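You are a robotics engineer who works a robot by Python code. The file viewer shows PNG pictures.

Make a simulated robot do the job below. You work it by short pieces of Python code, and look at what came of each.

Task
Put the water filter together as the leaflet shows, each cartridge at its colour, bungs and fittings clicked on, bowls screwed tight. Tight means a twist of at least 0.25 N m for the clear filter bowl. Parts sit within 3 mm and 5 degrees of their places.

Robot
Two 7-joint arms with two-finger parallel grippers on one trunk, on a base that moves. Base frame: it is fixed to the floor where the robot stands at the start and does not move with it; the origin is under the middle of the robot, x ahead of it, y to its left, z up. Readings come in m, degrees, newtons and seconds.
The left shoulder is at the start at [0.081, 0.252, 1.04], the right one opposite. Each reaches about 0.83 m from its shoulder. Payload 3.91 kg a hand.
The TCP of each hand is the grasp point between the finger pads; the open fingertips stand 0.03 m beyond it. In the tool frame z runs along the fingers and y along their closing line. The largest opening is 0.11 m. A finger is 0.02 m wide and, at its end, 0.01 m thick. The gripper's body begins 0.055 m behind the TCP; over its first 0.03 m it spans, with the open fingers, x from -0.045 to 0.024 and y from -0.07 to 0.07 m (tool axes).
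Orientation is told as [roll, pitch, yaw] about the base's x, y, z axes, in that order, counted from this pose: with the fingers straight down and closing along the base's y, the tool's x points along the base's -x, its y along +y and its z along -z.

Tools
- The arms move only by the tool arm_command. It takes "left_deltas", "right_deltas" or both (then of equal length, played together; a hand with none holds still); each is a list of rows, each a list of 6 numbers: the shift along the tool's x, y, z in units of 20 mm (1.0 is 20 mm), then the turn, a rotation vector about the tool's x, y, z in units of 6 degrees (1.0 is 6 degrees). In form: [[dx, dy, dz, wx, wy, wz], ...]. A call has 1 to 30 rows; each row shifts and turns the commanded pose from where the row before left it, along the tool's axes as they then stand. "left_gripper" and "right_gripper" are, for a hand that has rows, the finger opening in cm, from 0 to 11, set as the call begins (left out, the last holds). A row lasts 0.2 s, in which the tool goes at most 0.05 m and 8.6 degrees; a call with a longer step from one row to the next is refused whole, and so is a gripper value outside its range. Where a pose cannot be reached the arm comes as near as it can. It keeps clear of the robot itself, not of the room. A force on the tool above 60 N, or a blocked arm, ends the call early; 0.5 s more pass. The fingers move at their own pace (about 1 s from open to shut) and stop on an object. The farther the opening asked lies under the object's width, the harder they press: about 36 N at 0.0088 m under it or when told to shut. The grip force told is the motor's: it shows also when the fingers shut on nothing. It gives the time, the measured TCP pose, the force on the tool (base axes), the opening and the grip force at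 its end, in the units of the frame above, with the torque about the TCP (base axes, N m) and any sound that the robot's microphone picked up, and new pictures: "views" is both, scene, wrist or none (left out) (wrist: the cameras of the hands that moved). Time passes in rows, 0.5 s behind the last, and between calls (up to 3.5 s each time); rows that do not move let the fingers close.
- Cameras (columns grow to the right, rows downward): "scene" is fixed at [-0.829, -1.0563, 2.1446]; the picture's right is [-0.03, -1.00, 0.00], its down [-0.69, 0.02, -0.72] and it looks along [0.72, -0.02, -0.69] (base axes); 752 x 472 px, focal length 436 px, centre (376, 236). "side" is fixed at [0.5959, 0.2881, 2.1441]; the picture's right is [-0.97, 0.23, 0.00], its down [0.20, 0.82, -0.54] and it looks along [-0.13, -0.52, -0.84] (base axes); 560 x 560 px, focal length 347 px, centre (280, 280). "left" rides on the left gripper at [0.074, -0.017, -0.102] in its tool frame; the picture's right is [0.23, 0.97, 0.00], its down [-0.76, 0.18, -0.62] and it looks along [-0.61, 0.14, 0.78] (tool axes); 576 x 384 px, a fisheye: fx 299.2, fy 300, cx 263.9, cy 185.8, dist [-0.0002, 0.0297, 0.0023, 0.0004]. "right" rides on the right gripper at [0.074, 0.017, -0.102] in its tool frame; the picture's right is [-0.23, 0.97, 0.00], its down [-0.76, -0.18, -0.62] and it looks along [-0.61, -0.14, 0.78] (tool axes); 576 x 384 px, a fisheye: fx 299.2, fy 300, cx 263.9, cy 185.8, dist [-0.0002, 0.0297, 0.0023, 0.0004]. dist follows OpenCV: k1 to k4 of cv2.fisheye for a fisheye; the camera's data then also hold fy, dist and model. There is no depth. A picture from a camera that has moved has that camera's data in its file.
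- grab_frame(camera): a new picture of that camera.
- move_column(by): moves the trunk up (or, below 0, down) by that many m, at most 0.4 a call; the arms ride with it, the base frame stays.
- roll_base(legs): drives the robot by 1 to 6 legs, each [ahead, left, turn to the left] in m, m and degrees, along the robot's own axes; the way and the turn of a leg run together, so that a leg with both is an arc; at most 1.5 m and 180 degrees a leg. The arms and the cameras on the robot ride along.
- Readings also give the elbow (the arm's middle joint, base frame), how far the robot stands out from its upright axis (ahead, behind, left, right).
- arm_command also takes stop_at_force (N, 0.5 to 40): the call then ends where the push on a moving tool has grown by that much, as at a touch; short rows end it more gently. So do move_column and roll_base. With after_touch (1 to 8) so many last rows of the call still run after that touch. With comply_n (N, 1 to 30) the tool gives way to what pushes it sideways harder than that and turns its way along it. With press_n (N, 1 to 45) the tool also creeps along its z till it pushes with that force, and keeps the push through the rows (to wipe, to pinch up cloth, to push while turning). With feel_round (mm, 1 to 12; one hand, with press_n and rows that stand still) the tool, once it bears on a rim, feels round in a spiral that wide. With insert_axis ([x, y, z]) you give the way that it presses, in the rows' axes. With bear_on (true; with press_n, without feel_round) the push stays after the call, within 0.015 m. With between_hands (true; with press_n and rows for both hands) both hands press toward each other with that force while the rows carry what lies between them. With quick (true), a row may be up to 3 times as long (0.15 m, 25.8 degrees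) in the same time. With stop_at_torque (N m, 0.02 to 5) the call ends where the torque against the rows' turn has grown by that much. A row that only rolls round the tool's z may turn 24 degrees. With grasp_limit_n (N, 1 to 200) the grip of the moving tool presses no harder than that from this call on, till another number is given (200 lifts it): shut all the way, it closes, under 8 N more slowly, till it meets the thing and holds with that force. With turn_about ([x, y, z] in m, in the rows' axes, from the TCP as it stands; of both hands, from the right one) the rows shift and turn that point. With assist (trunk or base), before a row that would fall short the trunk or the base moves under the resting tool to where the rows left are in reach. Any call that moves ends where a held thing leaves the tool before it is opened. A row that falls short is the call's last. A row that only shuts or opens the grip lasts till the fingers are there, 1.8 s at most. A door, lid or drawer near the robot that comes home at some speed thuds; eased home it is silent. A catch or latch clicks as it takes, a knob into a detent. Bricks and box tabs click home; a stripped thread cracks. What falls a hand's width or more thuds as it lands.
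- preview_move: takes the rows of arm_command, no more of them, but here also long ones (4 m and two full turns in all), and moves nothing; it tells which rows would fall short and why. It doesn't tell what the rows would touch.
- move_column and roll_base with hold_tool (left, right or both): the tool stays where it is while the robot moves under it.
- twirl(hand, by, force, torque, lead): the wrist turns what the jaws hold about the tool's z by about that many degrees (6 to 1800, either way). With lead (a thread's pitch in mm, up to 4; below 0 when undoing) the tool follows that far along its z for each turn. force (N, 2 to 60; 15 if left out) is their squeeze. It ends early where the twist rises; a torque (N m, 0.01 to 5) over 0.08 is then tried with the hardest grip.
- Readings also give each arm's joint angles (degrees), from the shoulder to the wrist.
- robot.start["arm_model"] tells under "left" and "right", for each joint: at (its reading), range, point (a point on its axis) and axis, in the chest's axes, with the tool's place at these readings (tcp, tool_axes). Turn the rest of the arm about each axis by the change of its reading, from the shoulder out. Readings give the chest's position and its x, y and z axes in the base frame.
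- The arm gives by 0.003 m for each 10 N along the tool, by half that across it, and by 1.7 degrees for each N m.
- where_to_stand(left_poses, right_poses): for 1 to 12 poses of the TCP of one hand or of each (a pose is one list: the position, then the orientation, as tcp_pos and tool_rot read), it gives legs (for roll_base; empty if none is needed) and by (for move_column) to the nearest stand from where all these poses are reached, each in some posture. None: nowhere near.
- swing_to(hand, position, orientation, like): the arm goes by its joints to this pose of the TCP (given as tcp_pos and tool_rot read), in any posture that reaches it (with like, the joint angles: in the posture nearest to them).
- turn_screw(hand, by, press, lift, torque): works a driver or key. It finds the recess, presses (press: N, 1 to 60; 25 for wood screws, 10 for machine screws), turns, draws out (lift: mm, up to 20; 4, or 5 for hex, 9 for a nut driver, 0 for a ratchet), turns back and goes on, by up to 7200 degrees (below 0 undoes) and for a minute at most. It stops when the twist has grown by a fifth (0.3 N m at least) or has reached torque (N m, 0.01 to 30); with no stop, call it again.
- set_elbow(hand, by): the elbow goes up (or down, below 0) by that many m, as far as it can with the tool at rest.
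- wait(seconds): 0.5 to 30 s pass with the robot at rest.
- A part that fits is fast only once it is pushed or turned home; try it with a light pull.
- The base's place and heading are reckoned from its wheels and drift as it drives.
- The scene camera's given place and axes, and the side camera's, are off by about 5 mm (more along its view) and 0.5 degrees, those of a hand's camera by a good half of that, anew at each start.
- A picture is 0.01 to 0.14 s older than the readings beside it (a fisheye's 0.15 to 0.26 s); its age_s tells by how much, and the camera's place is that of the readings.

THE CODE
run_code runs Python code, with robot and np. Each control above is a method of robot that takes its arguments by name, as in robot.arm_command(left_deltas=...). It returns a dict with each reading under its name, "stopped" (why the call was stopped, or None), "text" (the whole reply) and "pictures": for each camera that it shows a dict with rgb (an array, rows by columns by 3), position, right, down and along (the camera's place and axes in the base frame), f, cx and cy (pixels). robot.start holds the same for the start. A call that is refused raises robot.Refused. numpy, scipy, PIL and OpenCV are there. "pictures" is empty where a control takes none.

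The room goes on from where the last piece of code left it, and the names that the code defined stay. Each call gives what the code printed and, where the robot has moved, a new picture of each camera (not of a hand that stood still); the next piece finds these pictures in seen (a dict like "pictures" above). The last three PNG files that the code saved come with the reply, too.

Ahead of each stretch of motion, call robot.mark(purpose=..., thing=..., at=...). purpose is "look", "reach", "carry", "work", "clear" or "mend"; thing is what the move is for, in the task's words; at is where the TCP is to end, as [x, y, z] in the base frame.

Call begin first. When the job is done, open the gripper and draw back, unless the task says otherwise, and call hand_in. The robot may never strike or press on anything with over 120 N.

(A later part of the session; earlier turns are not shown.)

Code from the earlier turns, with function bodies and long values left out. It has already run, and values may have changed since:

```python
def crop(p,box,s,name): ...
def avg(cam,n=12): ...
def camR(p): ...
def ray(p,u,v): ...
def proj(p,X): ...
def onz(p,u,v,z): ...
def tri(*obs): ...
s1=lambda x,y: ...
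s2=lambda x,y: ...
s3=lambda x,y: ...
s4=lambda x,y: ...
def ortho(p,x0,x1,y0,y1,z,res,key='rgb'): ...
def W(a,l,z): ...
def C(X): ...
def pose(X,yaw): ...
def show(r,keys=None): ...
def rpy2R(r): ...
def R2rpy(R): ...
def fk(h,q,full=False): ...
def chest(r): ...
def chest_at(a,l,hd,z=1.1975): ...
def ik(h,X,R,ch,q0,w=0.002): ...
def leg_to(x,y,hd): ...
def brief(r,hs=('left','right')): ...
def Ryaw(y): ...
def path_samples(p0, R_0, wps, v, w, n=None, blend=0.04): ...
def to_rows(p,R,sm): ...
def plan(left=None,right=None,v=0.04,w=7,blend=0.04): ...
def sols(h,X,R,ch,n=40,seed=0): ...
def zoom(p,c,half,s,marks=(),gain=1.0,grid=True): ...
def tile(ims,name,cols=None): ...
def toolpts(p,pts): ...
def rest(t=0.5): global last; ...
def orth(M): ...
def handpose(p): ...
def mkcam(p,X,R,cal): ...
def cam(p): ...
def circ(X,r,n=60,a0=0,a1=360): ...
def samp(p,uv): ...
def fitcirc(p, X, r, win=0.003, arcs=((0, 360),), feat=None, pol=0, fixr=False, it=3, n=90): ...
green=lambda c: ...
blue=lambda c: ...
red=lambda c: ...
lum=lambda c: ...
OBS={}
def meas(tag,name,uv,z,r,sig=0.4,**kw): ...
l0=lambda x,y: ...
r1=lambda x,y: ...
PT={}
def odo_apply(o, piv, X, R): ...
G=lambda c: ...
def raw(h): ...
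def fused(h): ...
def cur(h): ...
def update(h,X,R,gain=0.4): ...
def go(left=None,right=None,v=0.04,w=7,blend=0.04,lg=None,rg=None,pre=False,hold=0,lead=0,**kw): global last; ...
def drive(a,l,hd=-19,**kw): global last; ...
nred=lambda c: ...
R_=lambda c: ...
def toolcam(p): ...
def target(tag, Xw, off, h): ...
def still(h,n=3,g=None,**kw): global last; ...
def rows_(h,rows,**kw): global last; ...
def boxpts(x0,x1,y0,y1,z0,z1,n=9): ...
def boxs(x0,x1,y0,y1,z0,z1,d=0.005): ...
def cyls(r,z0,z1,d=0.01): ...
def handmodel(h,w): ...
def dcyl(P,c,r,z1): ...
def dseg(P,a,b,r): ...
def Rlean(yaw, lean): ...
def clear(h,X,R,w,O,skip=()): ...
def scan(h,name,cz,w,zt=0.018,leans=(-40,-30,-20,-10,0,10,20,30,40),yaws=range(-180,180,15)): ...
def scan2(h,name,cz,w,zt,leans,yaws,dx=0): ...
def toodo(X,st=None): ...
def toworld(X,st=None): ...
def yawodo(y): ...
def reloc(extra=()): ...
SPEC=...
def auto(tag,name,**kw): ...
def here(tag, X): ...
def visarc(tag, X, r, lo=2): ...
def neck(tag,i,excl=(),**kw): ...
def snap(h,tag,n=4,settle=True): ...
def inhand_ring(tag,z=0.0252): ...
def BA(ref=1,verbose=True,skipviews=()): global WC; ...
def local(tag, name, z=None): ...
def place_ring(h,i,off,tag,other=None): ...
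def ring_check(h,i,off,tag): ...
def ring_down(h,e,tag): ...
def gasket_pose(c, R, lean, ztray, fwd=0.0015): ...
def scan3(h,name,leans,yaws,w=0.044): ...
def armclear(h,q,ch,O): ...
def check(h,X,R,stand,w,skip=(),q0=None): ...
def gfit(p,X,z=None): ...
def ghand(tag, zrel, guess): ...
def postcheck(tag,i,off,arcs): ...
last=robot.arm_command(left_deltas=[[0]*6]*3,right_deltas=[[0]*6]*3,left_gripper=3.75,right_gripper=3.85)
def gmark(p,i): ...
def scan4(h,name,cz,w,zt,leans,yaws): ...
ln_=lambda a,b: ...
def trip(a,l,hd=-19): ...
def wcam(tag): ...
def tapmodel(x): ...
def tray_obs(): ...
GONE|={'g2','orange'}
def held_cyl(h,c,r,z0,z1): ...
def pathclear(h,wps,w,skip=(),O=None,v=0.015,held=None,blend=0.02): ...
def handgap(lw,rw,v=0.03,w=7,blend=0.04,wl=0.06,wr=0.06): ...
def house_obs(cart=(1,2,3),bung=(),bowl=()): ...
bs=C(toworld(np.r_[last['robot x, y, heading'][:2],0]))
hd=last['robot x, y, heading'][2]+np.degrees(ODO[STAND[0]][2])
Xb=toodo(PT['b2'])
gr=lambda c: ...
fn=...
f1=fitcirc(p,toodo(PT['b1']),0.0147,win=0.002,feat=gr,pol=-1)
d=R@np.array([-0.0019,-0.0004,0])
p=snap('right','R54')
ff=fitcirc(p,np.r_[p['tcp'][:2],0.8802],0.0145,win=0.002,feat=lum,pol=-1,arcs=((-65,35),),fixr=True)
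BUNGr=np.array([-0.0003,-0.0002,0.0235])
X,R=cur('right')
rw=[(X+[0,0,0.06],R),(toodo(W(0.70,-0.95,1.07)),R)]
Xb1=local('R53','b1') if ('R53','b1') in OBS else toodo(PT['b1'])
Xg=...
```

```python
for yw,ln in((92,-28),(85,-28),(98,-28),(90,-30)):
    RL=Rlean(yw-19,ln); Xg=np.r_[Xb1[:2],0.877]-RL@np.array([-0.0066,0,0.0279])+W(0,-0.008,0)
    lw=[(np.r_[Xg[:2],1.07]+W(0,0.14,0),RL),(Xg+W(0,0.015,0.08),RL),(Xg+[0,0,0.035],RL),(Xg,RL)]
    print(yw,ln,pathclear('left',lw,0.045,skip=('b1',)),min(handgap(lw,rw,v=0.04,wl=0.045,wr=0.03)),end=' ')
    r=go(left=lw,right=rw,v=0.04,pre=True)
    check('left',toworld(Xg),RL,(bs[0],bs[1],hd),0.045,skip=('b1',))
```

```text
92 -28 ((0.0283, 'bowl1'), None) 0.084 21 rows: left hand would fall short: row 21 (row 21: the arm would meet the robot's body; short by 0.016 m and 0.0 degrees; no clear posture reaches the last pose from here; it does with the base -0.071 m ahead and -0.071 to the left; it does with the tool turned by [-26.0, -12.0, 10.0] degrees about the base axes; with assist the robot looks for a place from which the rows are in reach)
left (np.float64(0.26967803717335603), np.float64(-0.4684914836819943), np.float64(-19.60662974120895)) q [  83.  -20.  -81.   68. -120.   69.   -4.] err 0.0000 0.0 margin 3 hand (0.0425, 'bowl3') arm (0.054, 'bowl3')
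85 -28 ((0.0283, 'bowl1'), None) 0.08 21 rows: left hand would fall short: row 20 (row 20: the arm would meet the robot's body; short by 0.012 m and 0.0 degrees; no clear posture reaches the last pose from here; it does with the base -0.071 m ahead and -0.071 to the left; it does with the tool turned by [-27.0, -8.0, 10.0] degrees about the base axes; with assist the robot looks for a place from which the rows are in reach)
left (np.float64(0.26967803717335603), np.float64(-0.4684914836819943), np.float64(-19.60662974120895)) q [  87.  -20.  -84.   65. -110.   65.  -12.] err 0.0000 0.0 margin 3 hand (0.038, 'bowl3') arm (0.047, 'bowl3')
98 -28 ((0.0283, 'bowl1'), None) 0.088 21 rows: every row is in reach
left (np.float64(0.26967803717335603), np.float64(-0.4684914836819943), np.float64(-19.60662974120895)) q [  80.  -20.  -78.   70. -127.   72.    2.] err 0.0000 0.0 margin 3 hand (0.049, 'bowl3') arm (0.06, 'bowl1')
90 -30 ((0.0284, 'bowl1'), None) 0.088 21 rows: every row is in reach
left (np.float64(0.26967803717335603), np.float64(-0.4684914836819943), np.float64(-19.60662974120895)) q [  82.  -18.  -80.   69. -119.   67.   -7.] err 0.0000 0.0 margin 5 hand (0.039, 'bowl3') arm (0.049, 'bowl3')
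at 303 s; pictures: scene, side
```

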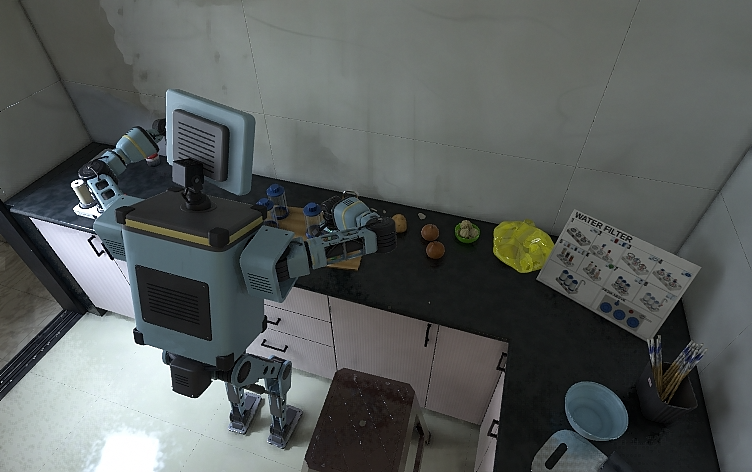

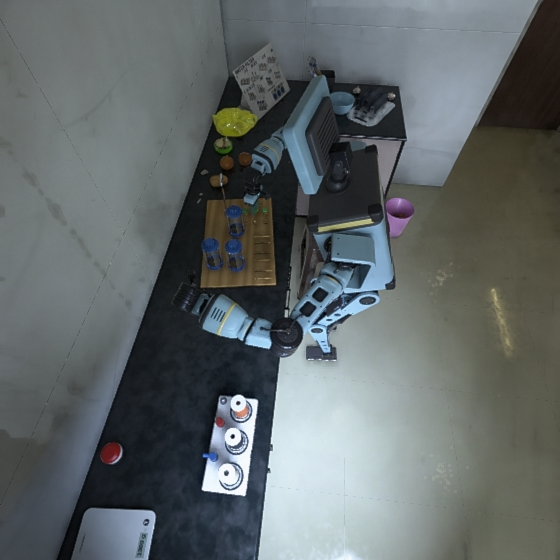

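```python
RL=Rlean(97-19,-30); OFFl=np.array([-0.0066,0,0.028]); Xg=np.r_[Xb1[:2],0.877]-RL@OFFl
lw=[(np.r_[Xg[:2],1.08]+W(0,0.16,0),RL),(Xg+W(0,0.012,0.075),RL),(Xg+[0,0,0.026],RL)]
print(pathclear('left',lw,0.045,skip=('b1',)),min(handgap(lw,rw,v=0.04,wl=0.045,wr=0.03)))
r=go(left=lw,right=rw,v=0.04,pre=True)
if 'every row' in r['text']:
    robot.mark(purpose='reach',thing='green bung',at=[float(x) for x in Xg])
    r=go(left=lw,right=rw,v=0.04,lg=4.4)
    p=snap('left','L45'); q=snap('right','R55')
    tile([zoom(p,(262,140),(70,70),6,marks=[proj(p,circ(np.r_[toodo(PT['b1'])[:2],0.8802],0.0145,30))],gain=1.5),zoom(q,(262,135),(70,70),6,marks=[proj(q,circ(q['tcp']+q['R']@BUNGr,0.0145,30))],gain=1.5)],'b.png')
```

```text
((0.0347, 'bowl1'), None) 0.107
20 rows: every row is in reach
t 307.1 stopped: None base [0.1137, -0.5335, -17.5] chest z 1.2015
  left C [ 0.6704 -0.7269  0.9265] rot [-0.3, 29.7, 77.6] F [-0.7, -0.8, 0.8] T [0.01, -0.01, -0.02] w 0.0443 gf 0.0 q [102.7, -16.3, -100.3, 74.9, -100.0, 50.9, 9.4]
  right C [ 0.7286 -0.9326  1.0689] rot [0.0, 0.2, -33.8] F [-0.4, -0.3, 0.3] T [0.02, -0.04, 0.04] w 0.0285 gf 35.6 q [128.1, 77.5, -99.7, 101.5, -84.6, 96.9, -139.4]
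  * left joints allow a turn about the tool's z of [150.0, -170.0]
  * right joints allow a turn about the tool's z of [310.0, -30.0]
  * stops so far 2
  err left [-0.4  0.9 -2.7] mm [ 0.22 -0.36 -0.22]
  err right [ 0.3 -0.3 -0.8] mm [0.26 0.25 0.11]
at 308 s; pictures: scene, right, left, side, b.png
```

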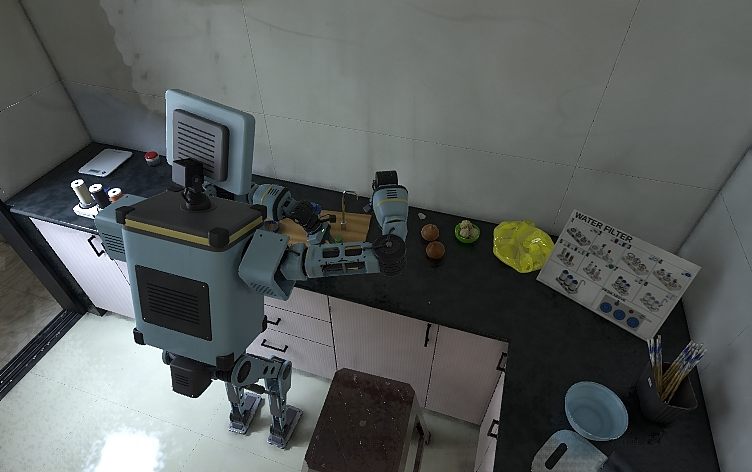

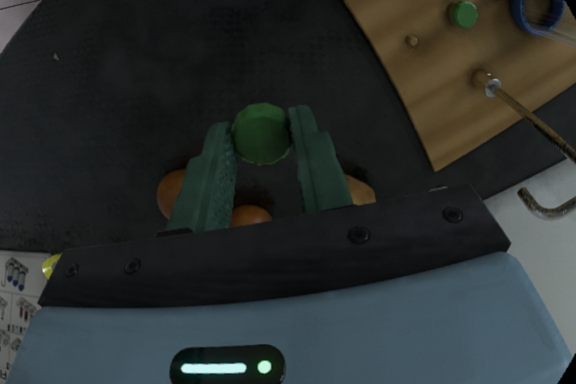

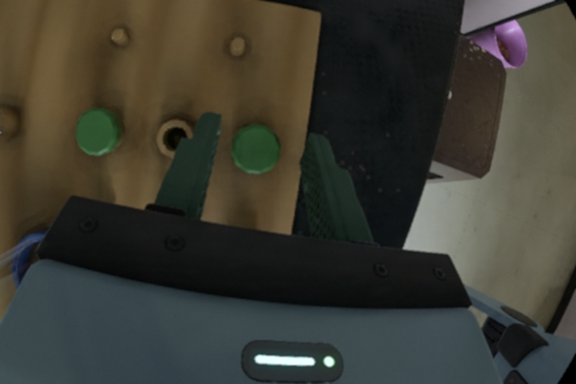

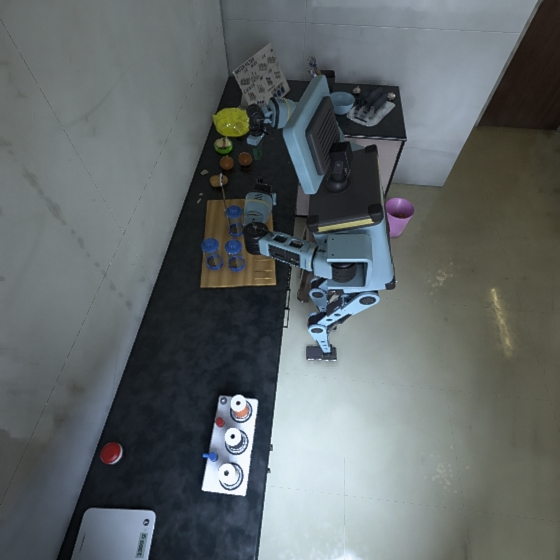

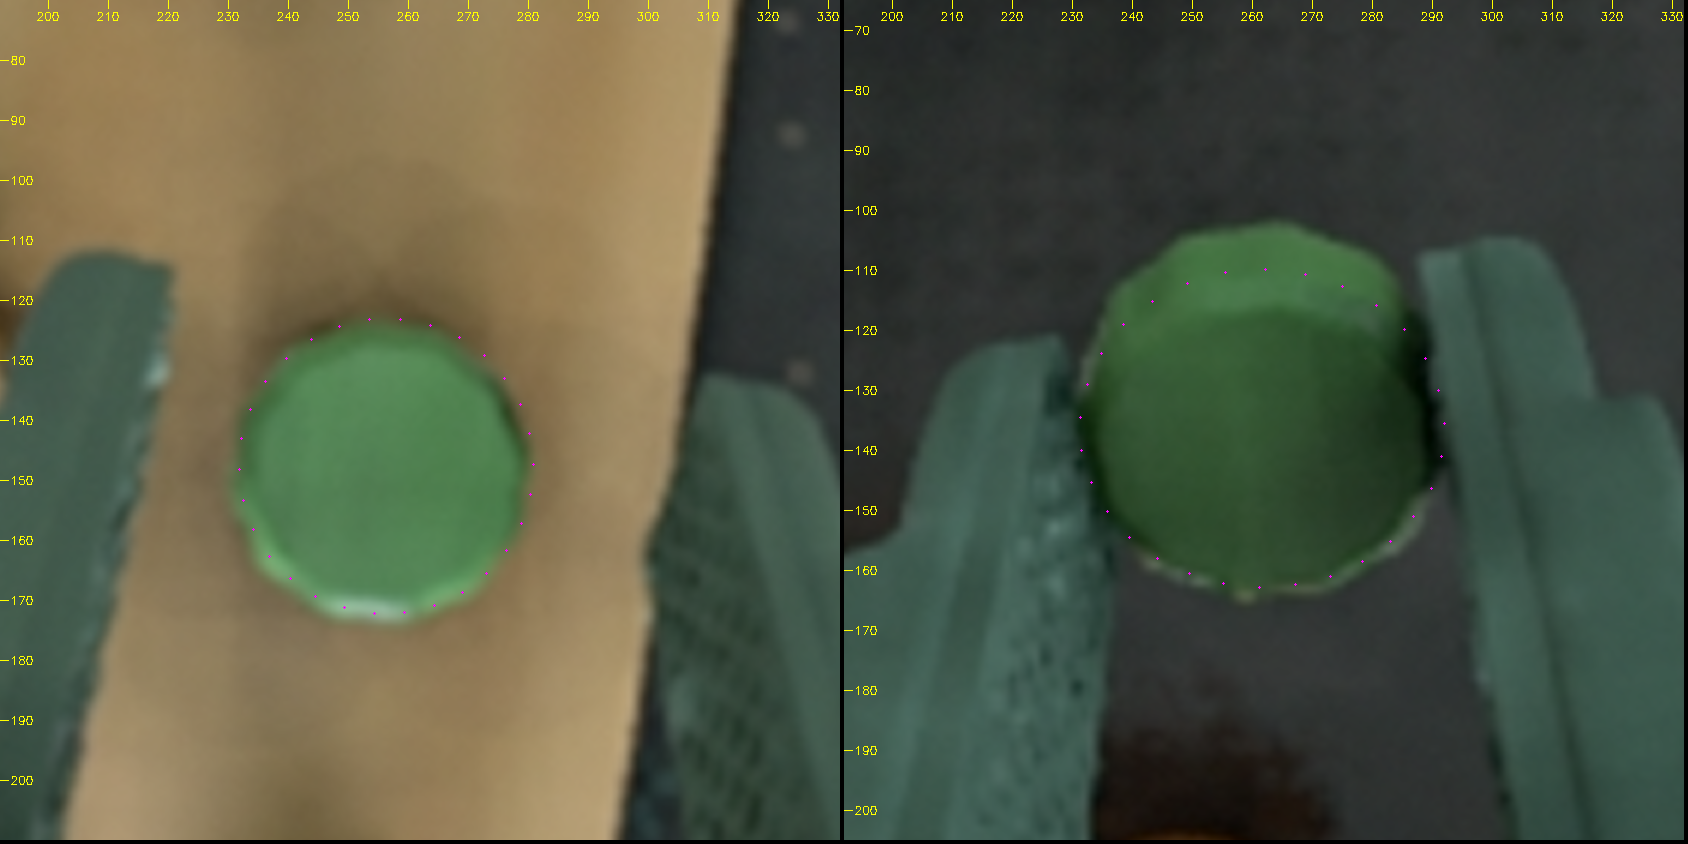

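```python
p=cam('L45')
f=fitcirc(p,np.r_[toodo(PT['b1'])[:2],0.8802],0.0145,win=0.002,feat=gr,pol=-1); print(C(f['X']),f['r'],f['med'])
f3=fitcirc(p,np.r_[toodo(PT['b3'])[:2],0.8802],0.0145,win=0.002,feat=gr,pol=-1); print('spacing',np.linalg.norm(f3['X']-f['X']),np.linalg.norm(PT['b3']-PT['b1']))
X,R=cur('left')
tgt=np.r_[f['X'][:2],0.877]
d=(tgt-RL@OFFl)-p['tcp']; print((C(d)*1000).round(1))
r=go(left=[(X+d*[1,1,0.4],RL),(X+d,RL)],v=0.008,blend=0.003,pre=True)
if 'every row' in r['text']:
    r=go(left=[(X+d*[1,1,0.4],RL),(X+d,RL)],v=0.008,blend=0.003)
    p=snap('left','L46')
    f=fitcirc(p,np.r_[f['X'][:2],0.8802],0.0145,win=0.002,feat=gr,pol=-1); print(C(f['X']),f['r'],f['med'],'in tool',(p['R'].T@(np.r_[f['X'][:2],0.877]-p['tcp'])*1000).round(1))
    tile([zoom(p,(262,145),(60,55),7,marks=[f['pts']],gain=1.5)],'b.png')
```

```text
[ 0.6718 -0.7349  0.8802] 0.01456006290464766 0.13107904670645215
spacing 0.09915166224846354 0.09979511007412682
[  0.7  -0.2 -23.6]
5 rows: every row is in reach
t 308.8 stopped: None base [0.1137, -0.5335, -17.5] chest z 1.2015
  left C [ 0.6704 -0.7266  0.9052] rot [0.4, 29.9, 78.0] F [0.7, 0.3, 1.0] T [-0.01, 0.0, 0.02] w 0.0443 gf 0.0 q [100.2, -16.5, -101.8, 73.2, -100.9, 49.2, 8.4]
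  * left joints allow a turn about the tool's z of [110.0, -170.0]
  * stops so far 2
  err left [-1.3  0.7 -1.1] mm [ 0.19  0.22 -0.2 ]
[ 0.6709 -0.7355  0.8802] 0.014551994848348569 0.12152229268094869 in tool [-6.4 -0.4 28.7]
at 309 s; pictures: scene, left, side, b.png
```

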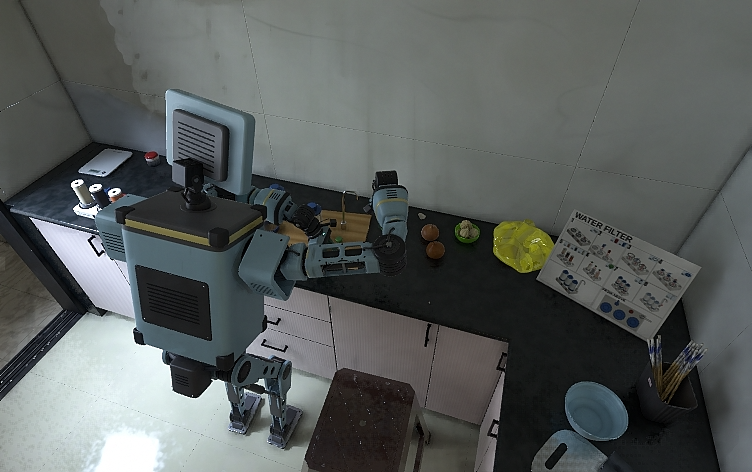

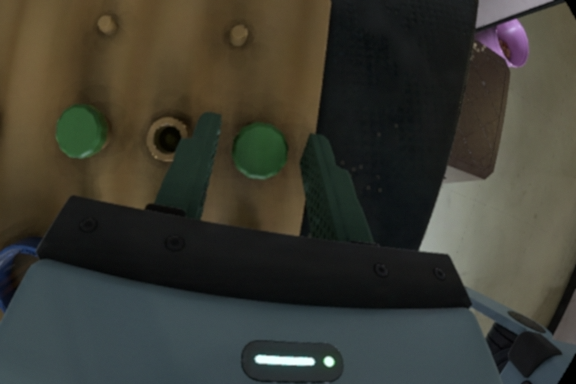

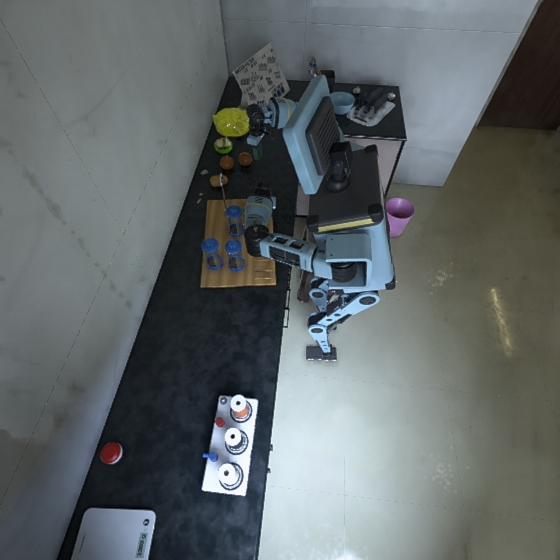

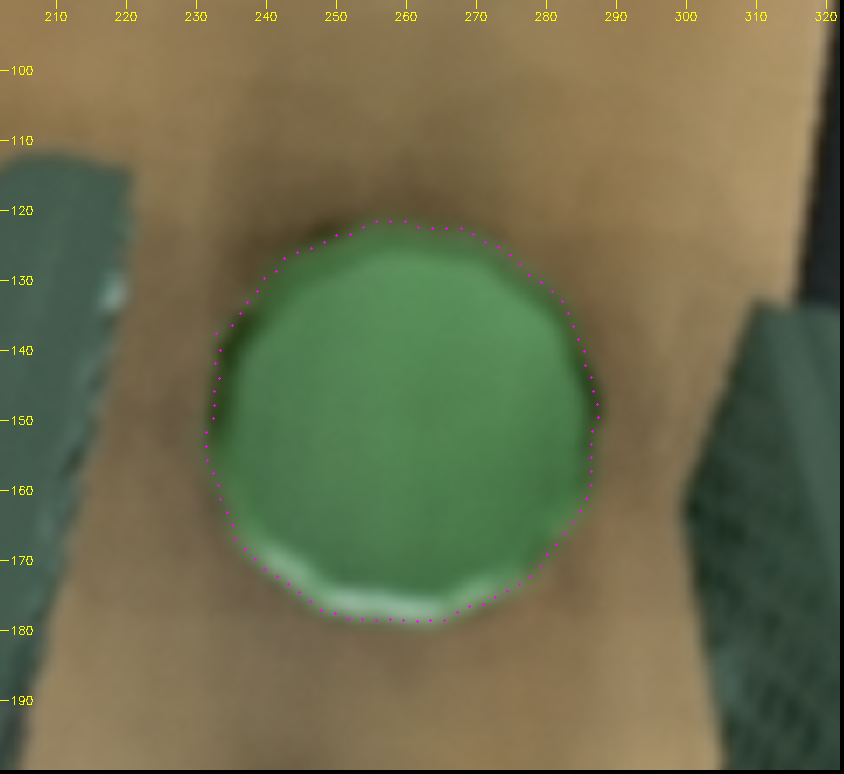

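```python
still('left',1,g=0)
p=snap('left','L47')
f=fitcirc(p,np.r_[f['X'][:2],0.8802],0.0145,win=0.002,feat=gr,pol=-1,arcs=((-140,-40),(45,145))); print(C(f['X']),f['r'],f['med'],'in tool',(p['R'].T@(np.r_[f['X'][:2],0.877]-p['tcp'])*1000).round(1))
BUNGl=p['R'].T@(f['X']-p['tcp']); print(BUNGl)
tile([zoom(p,(262,145),(60,55),7,marks=[f['pts']],gain=1.5)],'b.png')
```

```text
t 310.1 stopped: None base [0.1137, -0.5335, -17.5] chest z 1.2015
  left C [ 0.6704 -0.7266  0.9055] rot [0.3, 29.9, 78.0] F [-0.2, 0.3, -0.7] T [0.01, 0.02, -0.02] w 0.0281 gf 35.9 q [100.2, -16.5, -101.7, 73.2, -100.9, 49.2, 8.4]
  * left_mean force [0.28, 0.1, -0.45]
  * right_mean force [-0.09, 0.07, -0.17]
  * left joints allow a turn about the tool's z of [110.0, -170.0]
  * stops so far 2
[ 0.671  -0.7354  0.8802] 0.014578490379431115 0.14805780118830064 in tool [-6.4 -0.4 28.7]
[-0.0048 -0.0004  0.026 ]
at 311 s; pictures: scene, left, side, b.png
```

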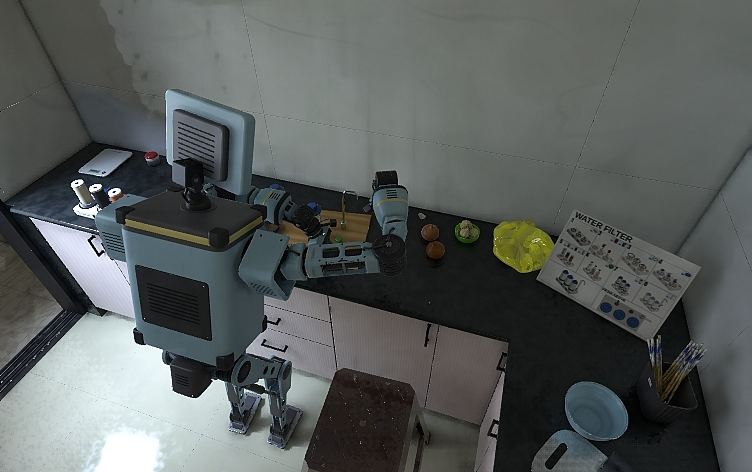

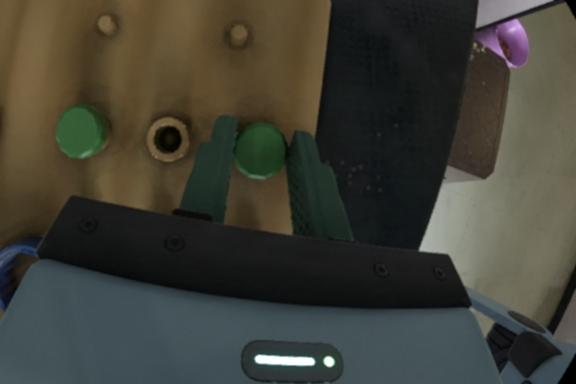

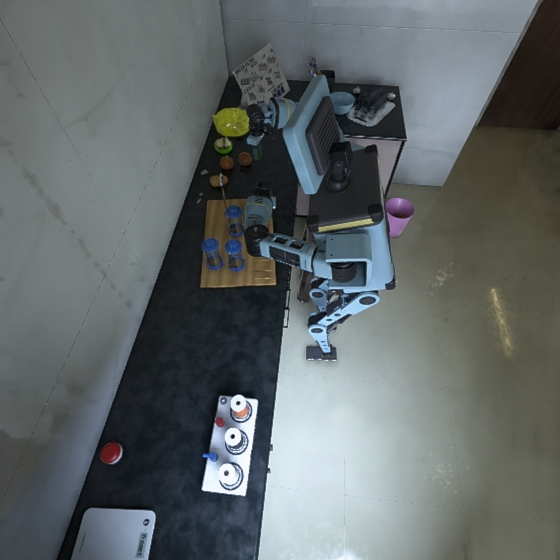

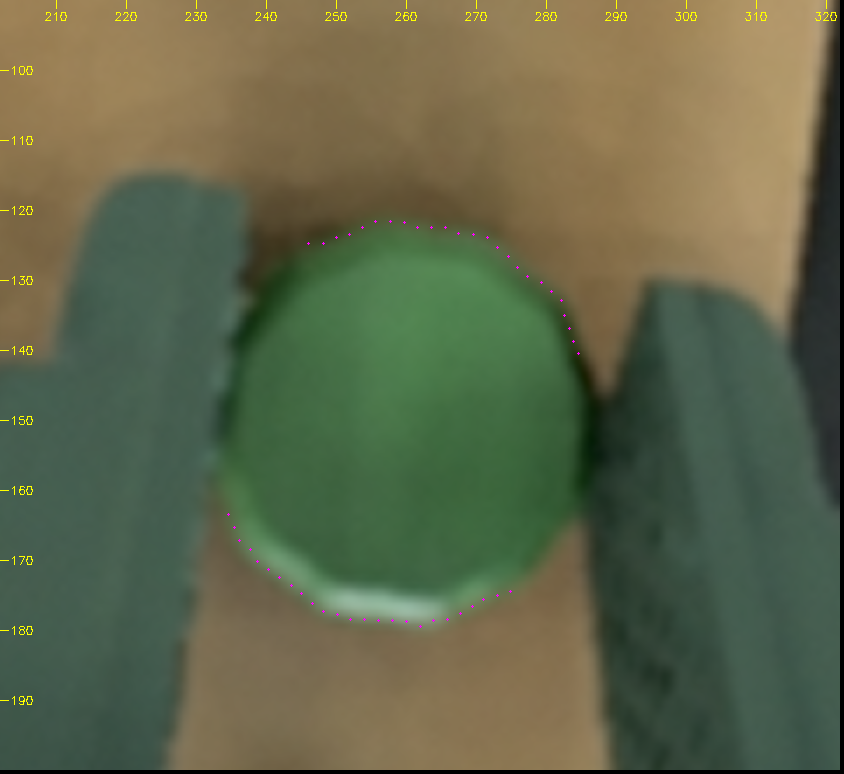

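```python
GONE.add('b1')
X,R=cur('left'); Xr,Rr=cur('right')
RL2=Rlean(92-19,-30)
lw=[(X+[0,0,0.035],R),(X+W(0,0.04,0.10),R),(toodo(W(0.63,-0.50,1.075)),R),(toodo(W(0.625,-0.18,1.085)),R)]
rw=[(toodo(W(0.64,-0.53,1.08)),Rr)]
print(pathclear('left',lw,0.03,blend=0.02),pathclear('right',rw,0.03),min(handgap(lw,rw,v=0.035,wl=0.03,wr=0.03,blend=0.02)))
r=go(left=lw,right=rw,v=0.035,blend=0.02,pre=True)
if 'every row' in r['text']:
    robot.mark(purpose='carry',thing='green bungs',at=[float(x) for x in toodo(np.r_[PT['n1'][:2],1.04])])
    r=go(left=lw,right=rw,v=0.035,blend=0.02)
    print('elbow',C(toworld(np.array(r['left_elbow']))))
```

```text
((0.0385, 'bowl3'), None) ((0.0798, 'bowl3'), None) 0.075
20 rows: every row is in reach
t 315.1 stopped: None base [0.1137, -0.5336, -17.5] chest z 1.2009
  left C [ 0.6242 -0.1657  1.0846] rot [0.1, 30.0, 78.0] F [0.9, -0.9, -0.3] T [-0.02, 0.03, -0.02] w 0.0281 gf 35.9 q [112.6, 84.7, -81.6, 128.3, -63.4, 75.6, -41.9]
  right C [ 0.6545 -0.5143  1.0795] rot [0.0, 0.2, -33.8] F [0.2, -0.7, -0.3] T [0.03, 0.01, -0.02] w 0.0285 gf 35.9 q [127.6, 23.9, -94.4, 116.2, -74.5, 85.5, -72.5]
  * left joints allow a turn about the tool's z of [130.0, -210.0]
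  * right joints allow a turn about the tool's z of [270.0, -100.0]
  * stops so far 2
  err left [-1.4  0.5 -0.3] mm [-0.1   0.01  0.01]
  err right [ 1.   1.7 -0. ] mm [0.15 0.25 0.09]
elbow [0.3758 0.1066 1.2038]
at 315 s; pictures: scene, right, left, side
```

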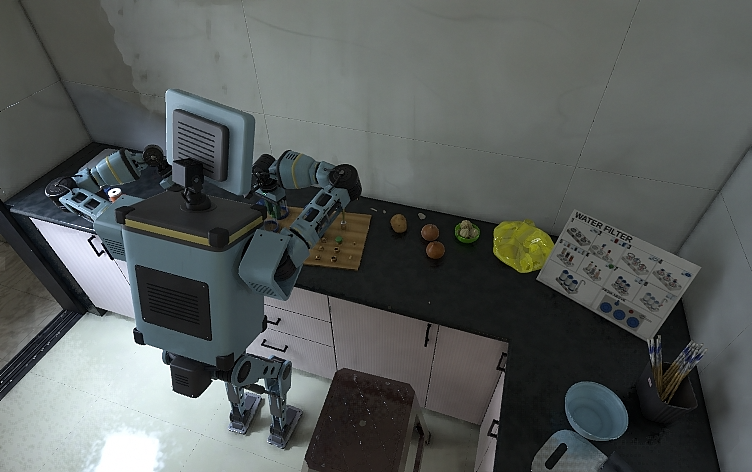

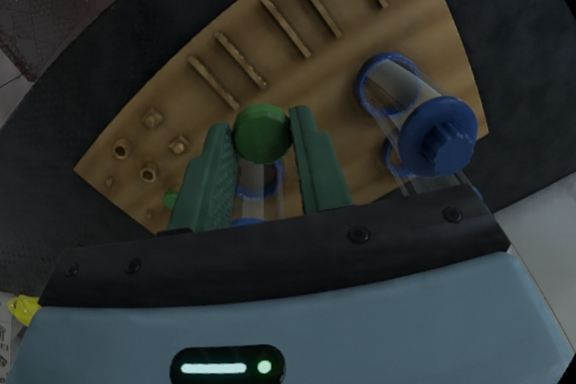

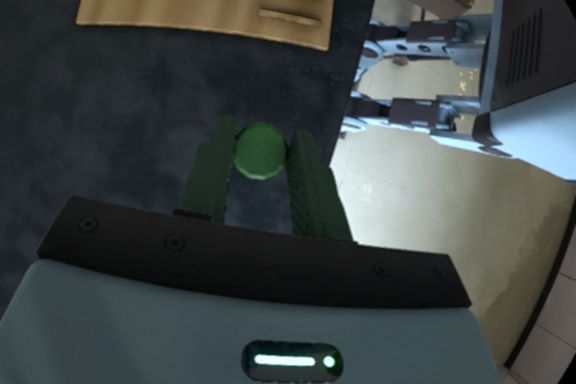

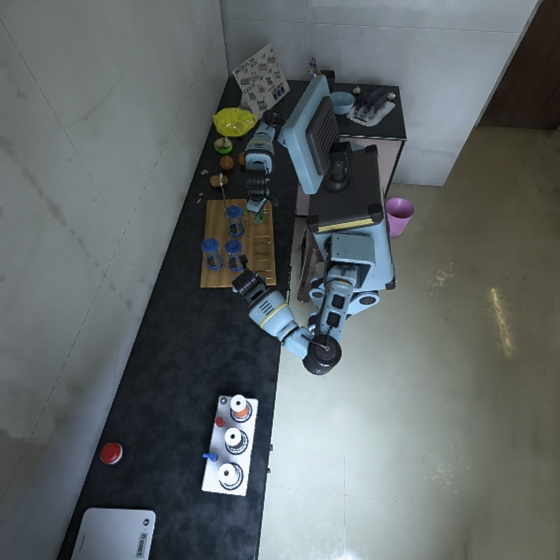

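```python
trip(0.27,0.122)
p=snap('left','L48'); q=snap('right','R56')
for i in(1,2,3): PT['c%d'%i]=np.r_[PT['n%d'%i][:2],1.005]
tile([zoom(p,(262,110),(120,110),3.5,marks=[proj(p,circ(toodo(PT['c%d'%i]),0.0244,40)) for i in(1,2,3)]),zoom(q,(400,110),(120,110),3.5,marks=[proj(q,circ(toodo(PT['c%d'%i]),0.0244,40)) for i in(1,2,3)])],'b.png')
```

```text
leg [-0.003  0.591  0.607]
t 320.5 stopped: None base [0.2788, 0.0043, -16.9] chest z 1.2011
  left C [0.6056 0.4091 1.0839] rot [0.1, 29.9, 78.3] F [-0.3, 0.3, -0.1] T [0.01, -0.02, -0.02] w 0.0281 gf 36.6 q [112.7, 84.7, -81.6, 128.3, -63.4, 75.6, -41.8]
  right C [0.6387 0.0603 1.08  ] rot [-0.2, 0.2, -33.4] F [-0.5, -0.3, -0.1] T [0.0, 0.0, -0.01] w 0.0285 gf 36.0 q [127.6, 24.0, -94.4, 116.1, -74.5, 85.6, -72.6]
  * stops so far 2
predicted ODO [ 0.0084 -0.0037 -0.0368]
at 322 s; pictures: scene, right, left, side, b.png
```

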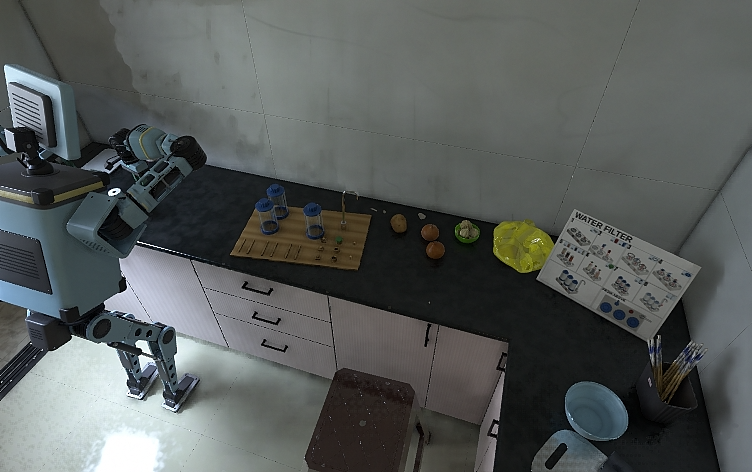

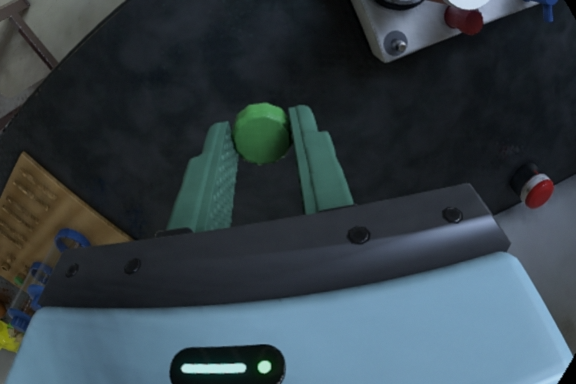

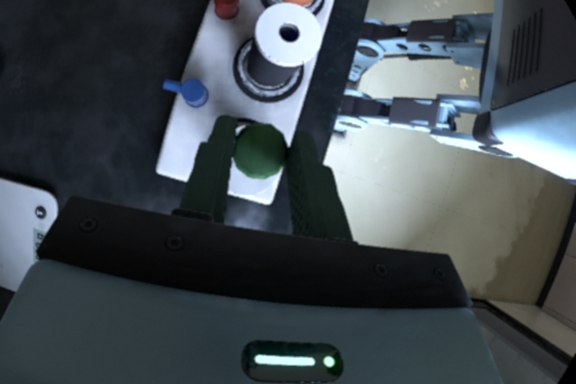

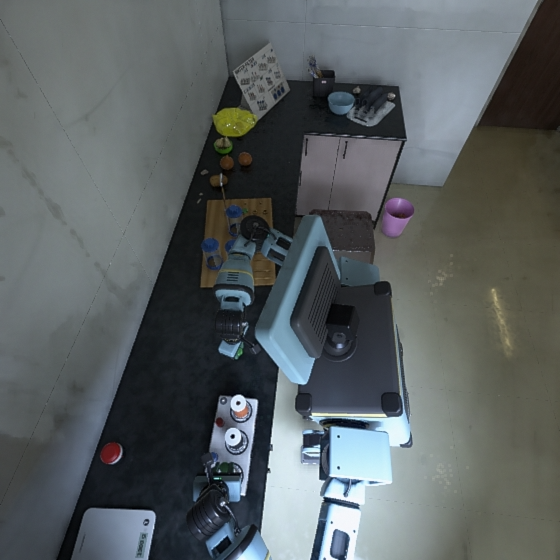

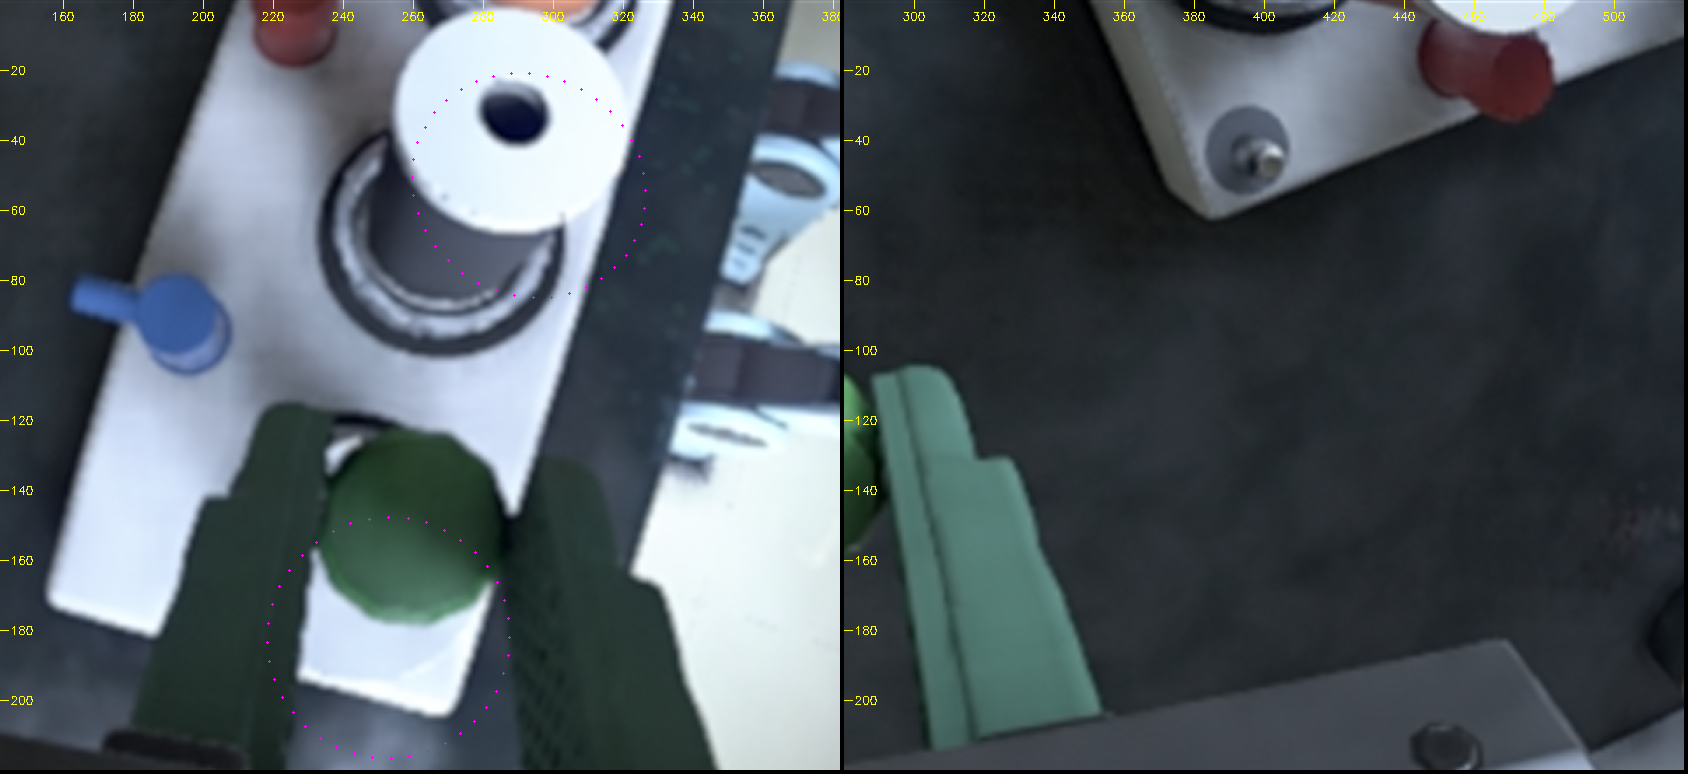

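```python
reloc([('L48','c2',288,34),('R56','sgrey',395,43)])
SPEC['c']=dict(r=0.0075,win=0.002,feat=lum,pol=1,sig=1.0)
ims=[auto('L48','c2'),auto('R56','sgrey')]
p=cam('L48')
f=fitcirc(p,toodo(PT['n2']),0.032,win=0.003,feat=lum,pol=-1,arcs=((-10,130),),fixr=True); OBS['L48','n2']=(*f['uv'],1.0); ims.append(zoom(p,f['uv'],40,3,marks=[f['pts']]))
reloc()
print(C(toworld(np.r_[last['robot x, y, heading'][:2],0])))
ims.append(zoom(p,(260,160),50,6,marks=[proj(p,circ(toodo(PT['c1']),0.0244,40))],gain=0.9))
tile(ims,'b.png')
```

```text
ODO 15 [ 0.0056  0.0085 -0.0316] res [('L48', 'c2', [0.3, -0.6]), ('R56', 'sgrey', [1.0, -0.3])]
L48 c2 C [0.6095 0.3095 1.005 ] r 0.0073 med 0.12 n 90
R56 sgrey C [0.6803 0.1848 0.8916] r 0.0132 med 0.18 n 90
ODO 15 [ 0.0059  0.0087 -0.0299] res [('L48', 'c2', [-0.5, 0.1]), ('R56', 'sgrey', [0.0, -0.0]), ('L48', 'n2', [0.9, -0.3])]
[0.265  0.1048 0.    ]
at 322 s; pictures: none, as the robot has not moved
```

```python
X,R=cur('left'); Xr,Rr=cur('right')
RL=Rlean(97-19,-30); Rr=Ryaw(-33.6)
c1=toodo(PT['c1']); c3=toodo(PT['c3'])
Xl=np.r_[c1[:2],1.034]-RL@BUNGl; Xh=np.r_[c3[:2],1.036]-Rr@BUNGr
lw=[(Xl+[0,0,0.012],RL),(Xl,RL)]; rw=[(np.r_[Xh[:2],1.08],Rr),(Xh,Rr)]
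print(handgap(lw,rw,v=0.03,wl=0.03,wr=0.03,blend=0.02))
r=go(left=lw,right=rw,v=0.03,blend=0.02,pre=True)
```

```text
[0.236, 0.214, 0.19, 0.164, 0.139, 0.114, 0.101, 0.102]
8 rows: every row is in reach
at 322 s; pictures: scene, side
```

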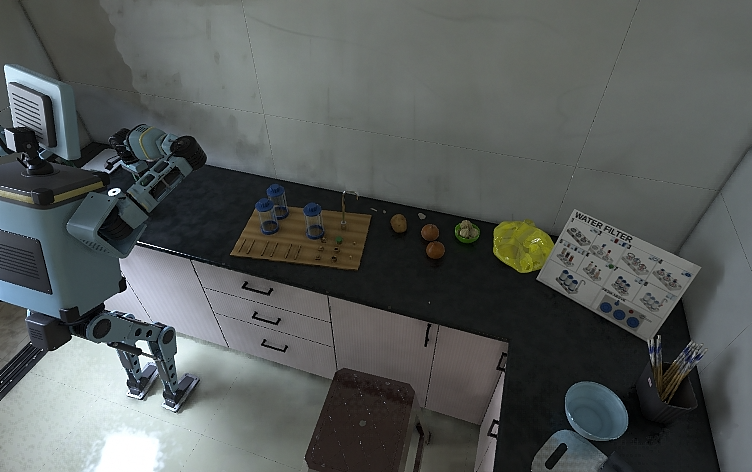

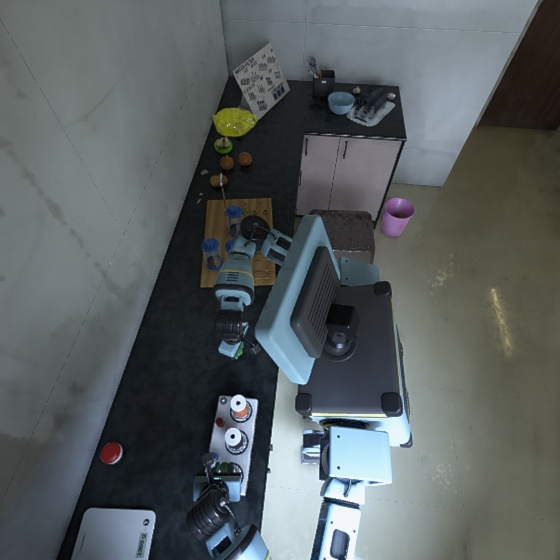

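```python
robot.mark(purpose='carry',thing='green bungs',at=[float(x) for x in Xl])
r=go(left=lw,right=rw,v=0.03,blend=0.02)
p=snap('left','L49'); q=snap('right','R57')
tile([zoom(p,(262,150),(60,60),6,marks=[proj(p,circ(toodo(PT['c1']),0.0244,40))]),zoom(q,(262,115),(60,60),6,marks=[proj(q,circ(toodo(PT['c3']),0.0244,40)),proj(q,circ(toodo(PT['c3']),0.0075,20))])],'b.png')
```

```text
t 323.5 stopped: None base [0.2788, 0.0041, -16.9] chest z 1.2022
  left C [0.6067 0.4167 1.0587] rot [0.2, 30.1, 78.4] F [0.7, -0.4, 1.2] T [-0.02, -0.02, 0.02] w 0.0281 gf 36.2 q [109.2, 86.4, -83.6, 128.1, -65.6, 72.7, -45.4]
  right C [0.6128 0.2119 1.0605] rot [-0.1, -0.2, -33.4] F [-0.1, -0.1, -0.2] T [0.0, -0.03, 0.01] w 0.0285 gf 35.7 q [125.2, -3.0, -94.5, 96.8, -75.8, 83.2, -65.1]
  * left joints allow a turn about the tool's z of [120.0, -210.0]
  * right joints allow a turn about the tool's z of [220.0, -100.0]
  * stops so far 2
  err left [ 0.3  1.  -0.4] mm [0.01 0.14 0.23]
  err right [1.1 0.  0.4] mm [-0.21 -0.14  0.15]
at 324 s; pictures: scene, right, left, side, b.png
```

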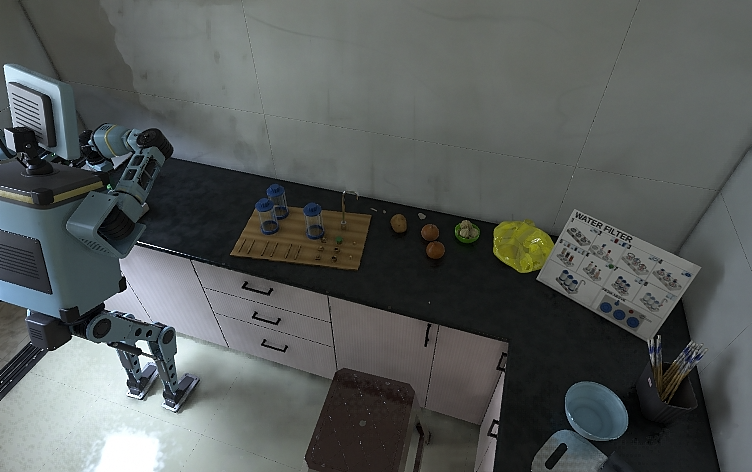

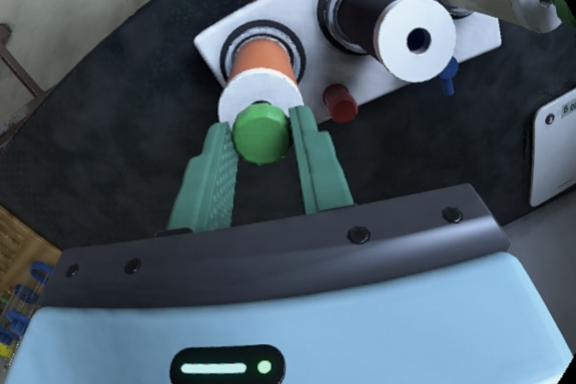

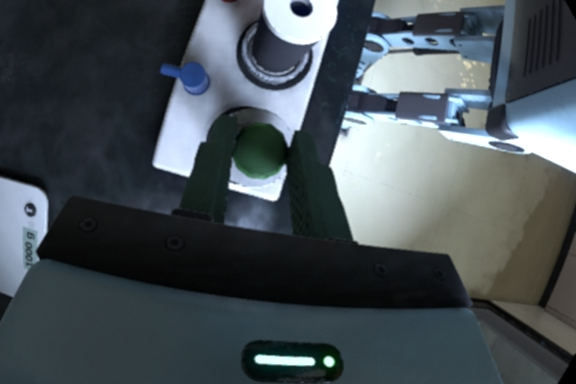

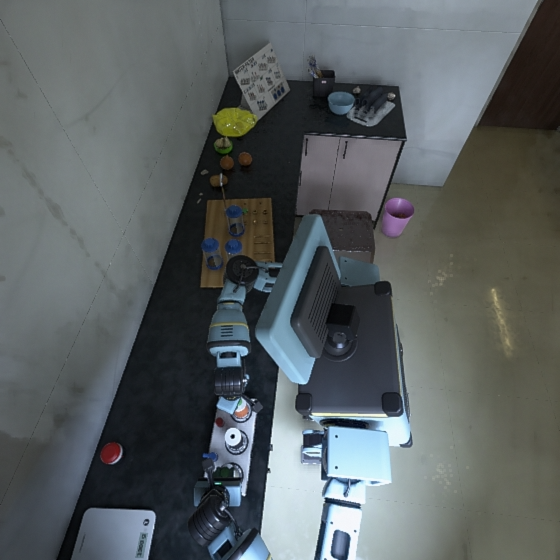

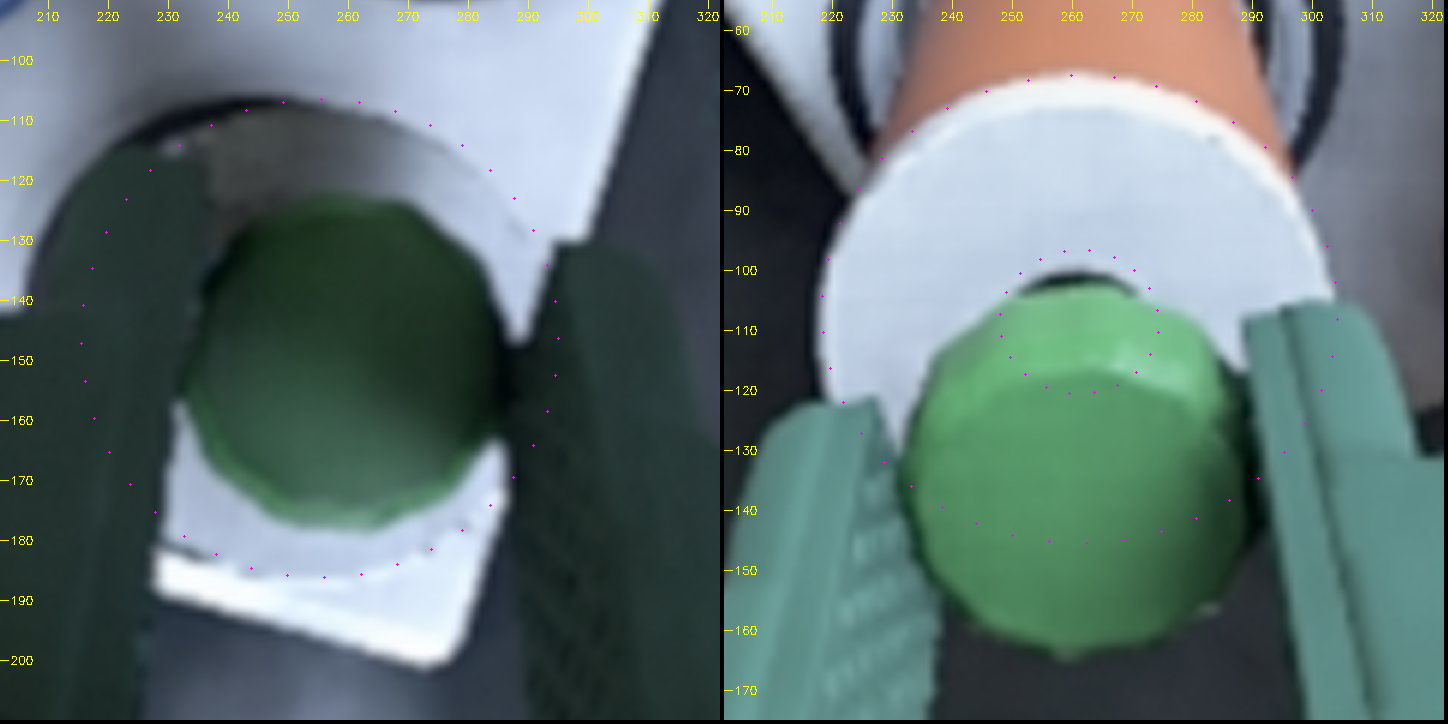

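```python
p=cam('L49'); q=cam('R57')
Bl=p['tcp']+p['R']@BUNGl; Br=q['tcp']+q['R']@BUNGr
# left: bung outline and cartridge rim
fbl=fitcirc(p,Bl,0.01455,win=0.0015,feat=lum,pol=1,arcs=((-120,-45),(60,150)),fixr=True)
fa=fitcirc(p,toodo(PT['c1']),0.0244,win=0.0015,feat=lum,pol=1,arcs=((70,135),(235,262)),fixr=True)
print('L bung',(C(fbl['X']-Bl)*1000).round(1),'cart',(C(fa['X']-Bl)*1000).round(1),fa['med'],'map',(C(toodo(PT['c1'])-Bl)*1000).round(1))
# right
fh=fitcirc(q,toodo(PT['c3'])+W(0.002,0,0),0.0075,win=0.0012,feat=lum,pol=1,arcs=((130,200),),fixr=True,n=200)
ft=fitcirc(q,toodo(PT['c3'])+W(0.002,0,0),0.0244,win=0.0015,feat=lum,pol=-1,arcs=((75,105),(225,260)),fixr=True)
fe=fitcirc(q,toodo(PT['c3'])+W(0.002,0,0),0.0244,win=0.0015,feat=lum,pol=1,arcs=((125,205),),fixr=True)
print('R hole',(C(fh['X']-Br)*1000).round(1),'sides',(C(ft['X']-Br)*1000).round(1),'near edge',(C(fe['X']-Br)*1000).round(1))
f2=fitcirc(q,toodo(PT['c2']),0.0075,win=0.003,feat=lum,pol=1); f2b=fitcirc(q,f2['X'],0.0244,win=0.002,feat=lum,pol=-1); print('c2',(C(f2['X']-toodo(PT['c2']))*1000).round(1),f2['r'],(C(f2b['X']-toodo(PT['c2']))*1000).round(1),f2b['r'])
tile([zoom(p,(262,150),(55,55),7,marks=[fa['pts'],fbl['pts']]),zoom(q,(262,115),(55,55),7,marks=[fh['pts'],ft['pts'],fe['pts']])],'b.png')
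```

```text
L bung [-0. -0.  0.] cart [  0.9  -0.7 -28.9] 0.18456819989162362 map [ -0.3  -1.4 -28.9]
R hole [  0.6  -1.6 -31.6] sides [ -0.4  -0.7 -31.6] near edge [  1.6  -1.2 -31.6]
c2 [ 1.  -0.4  0. ] 0.007568880529494466 [ 1.  -0.4  0. ] 0.024460281148296428
at 324 s; pictures: b.png
```

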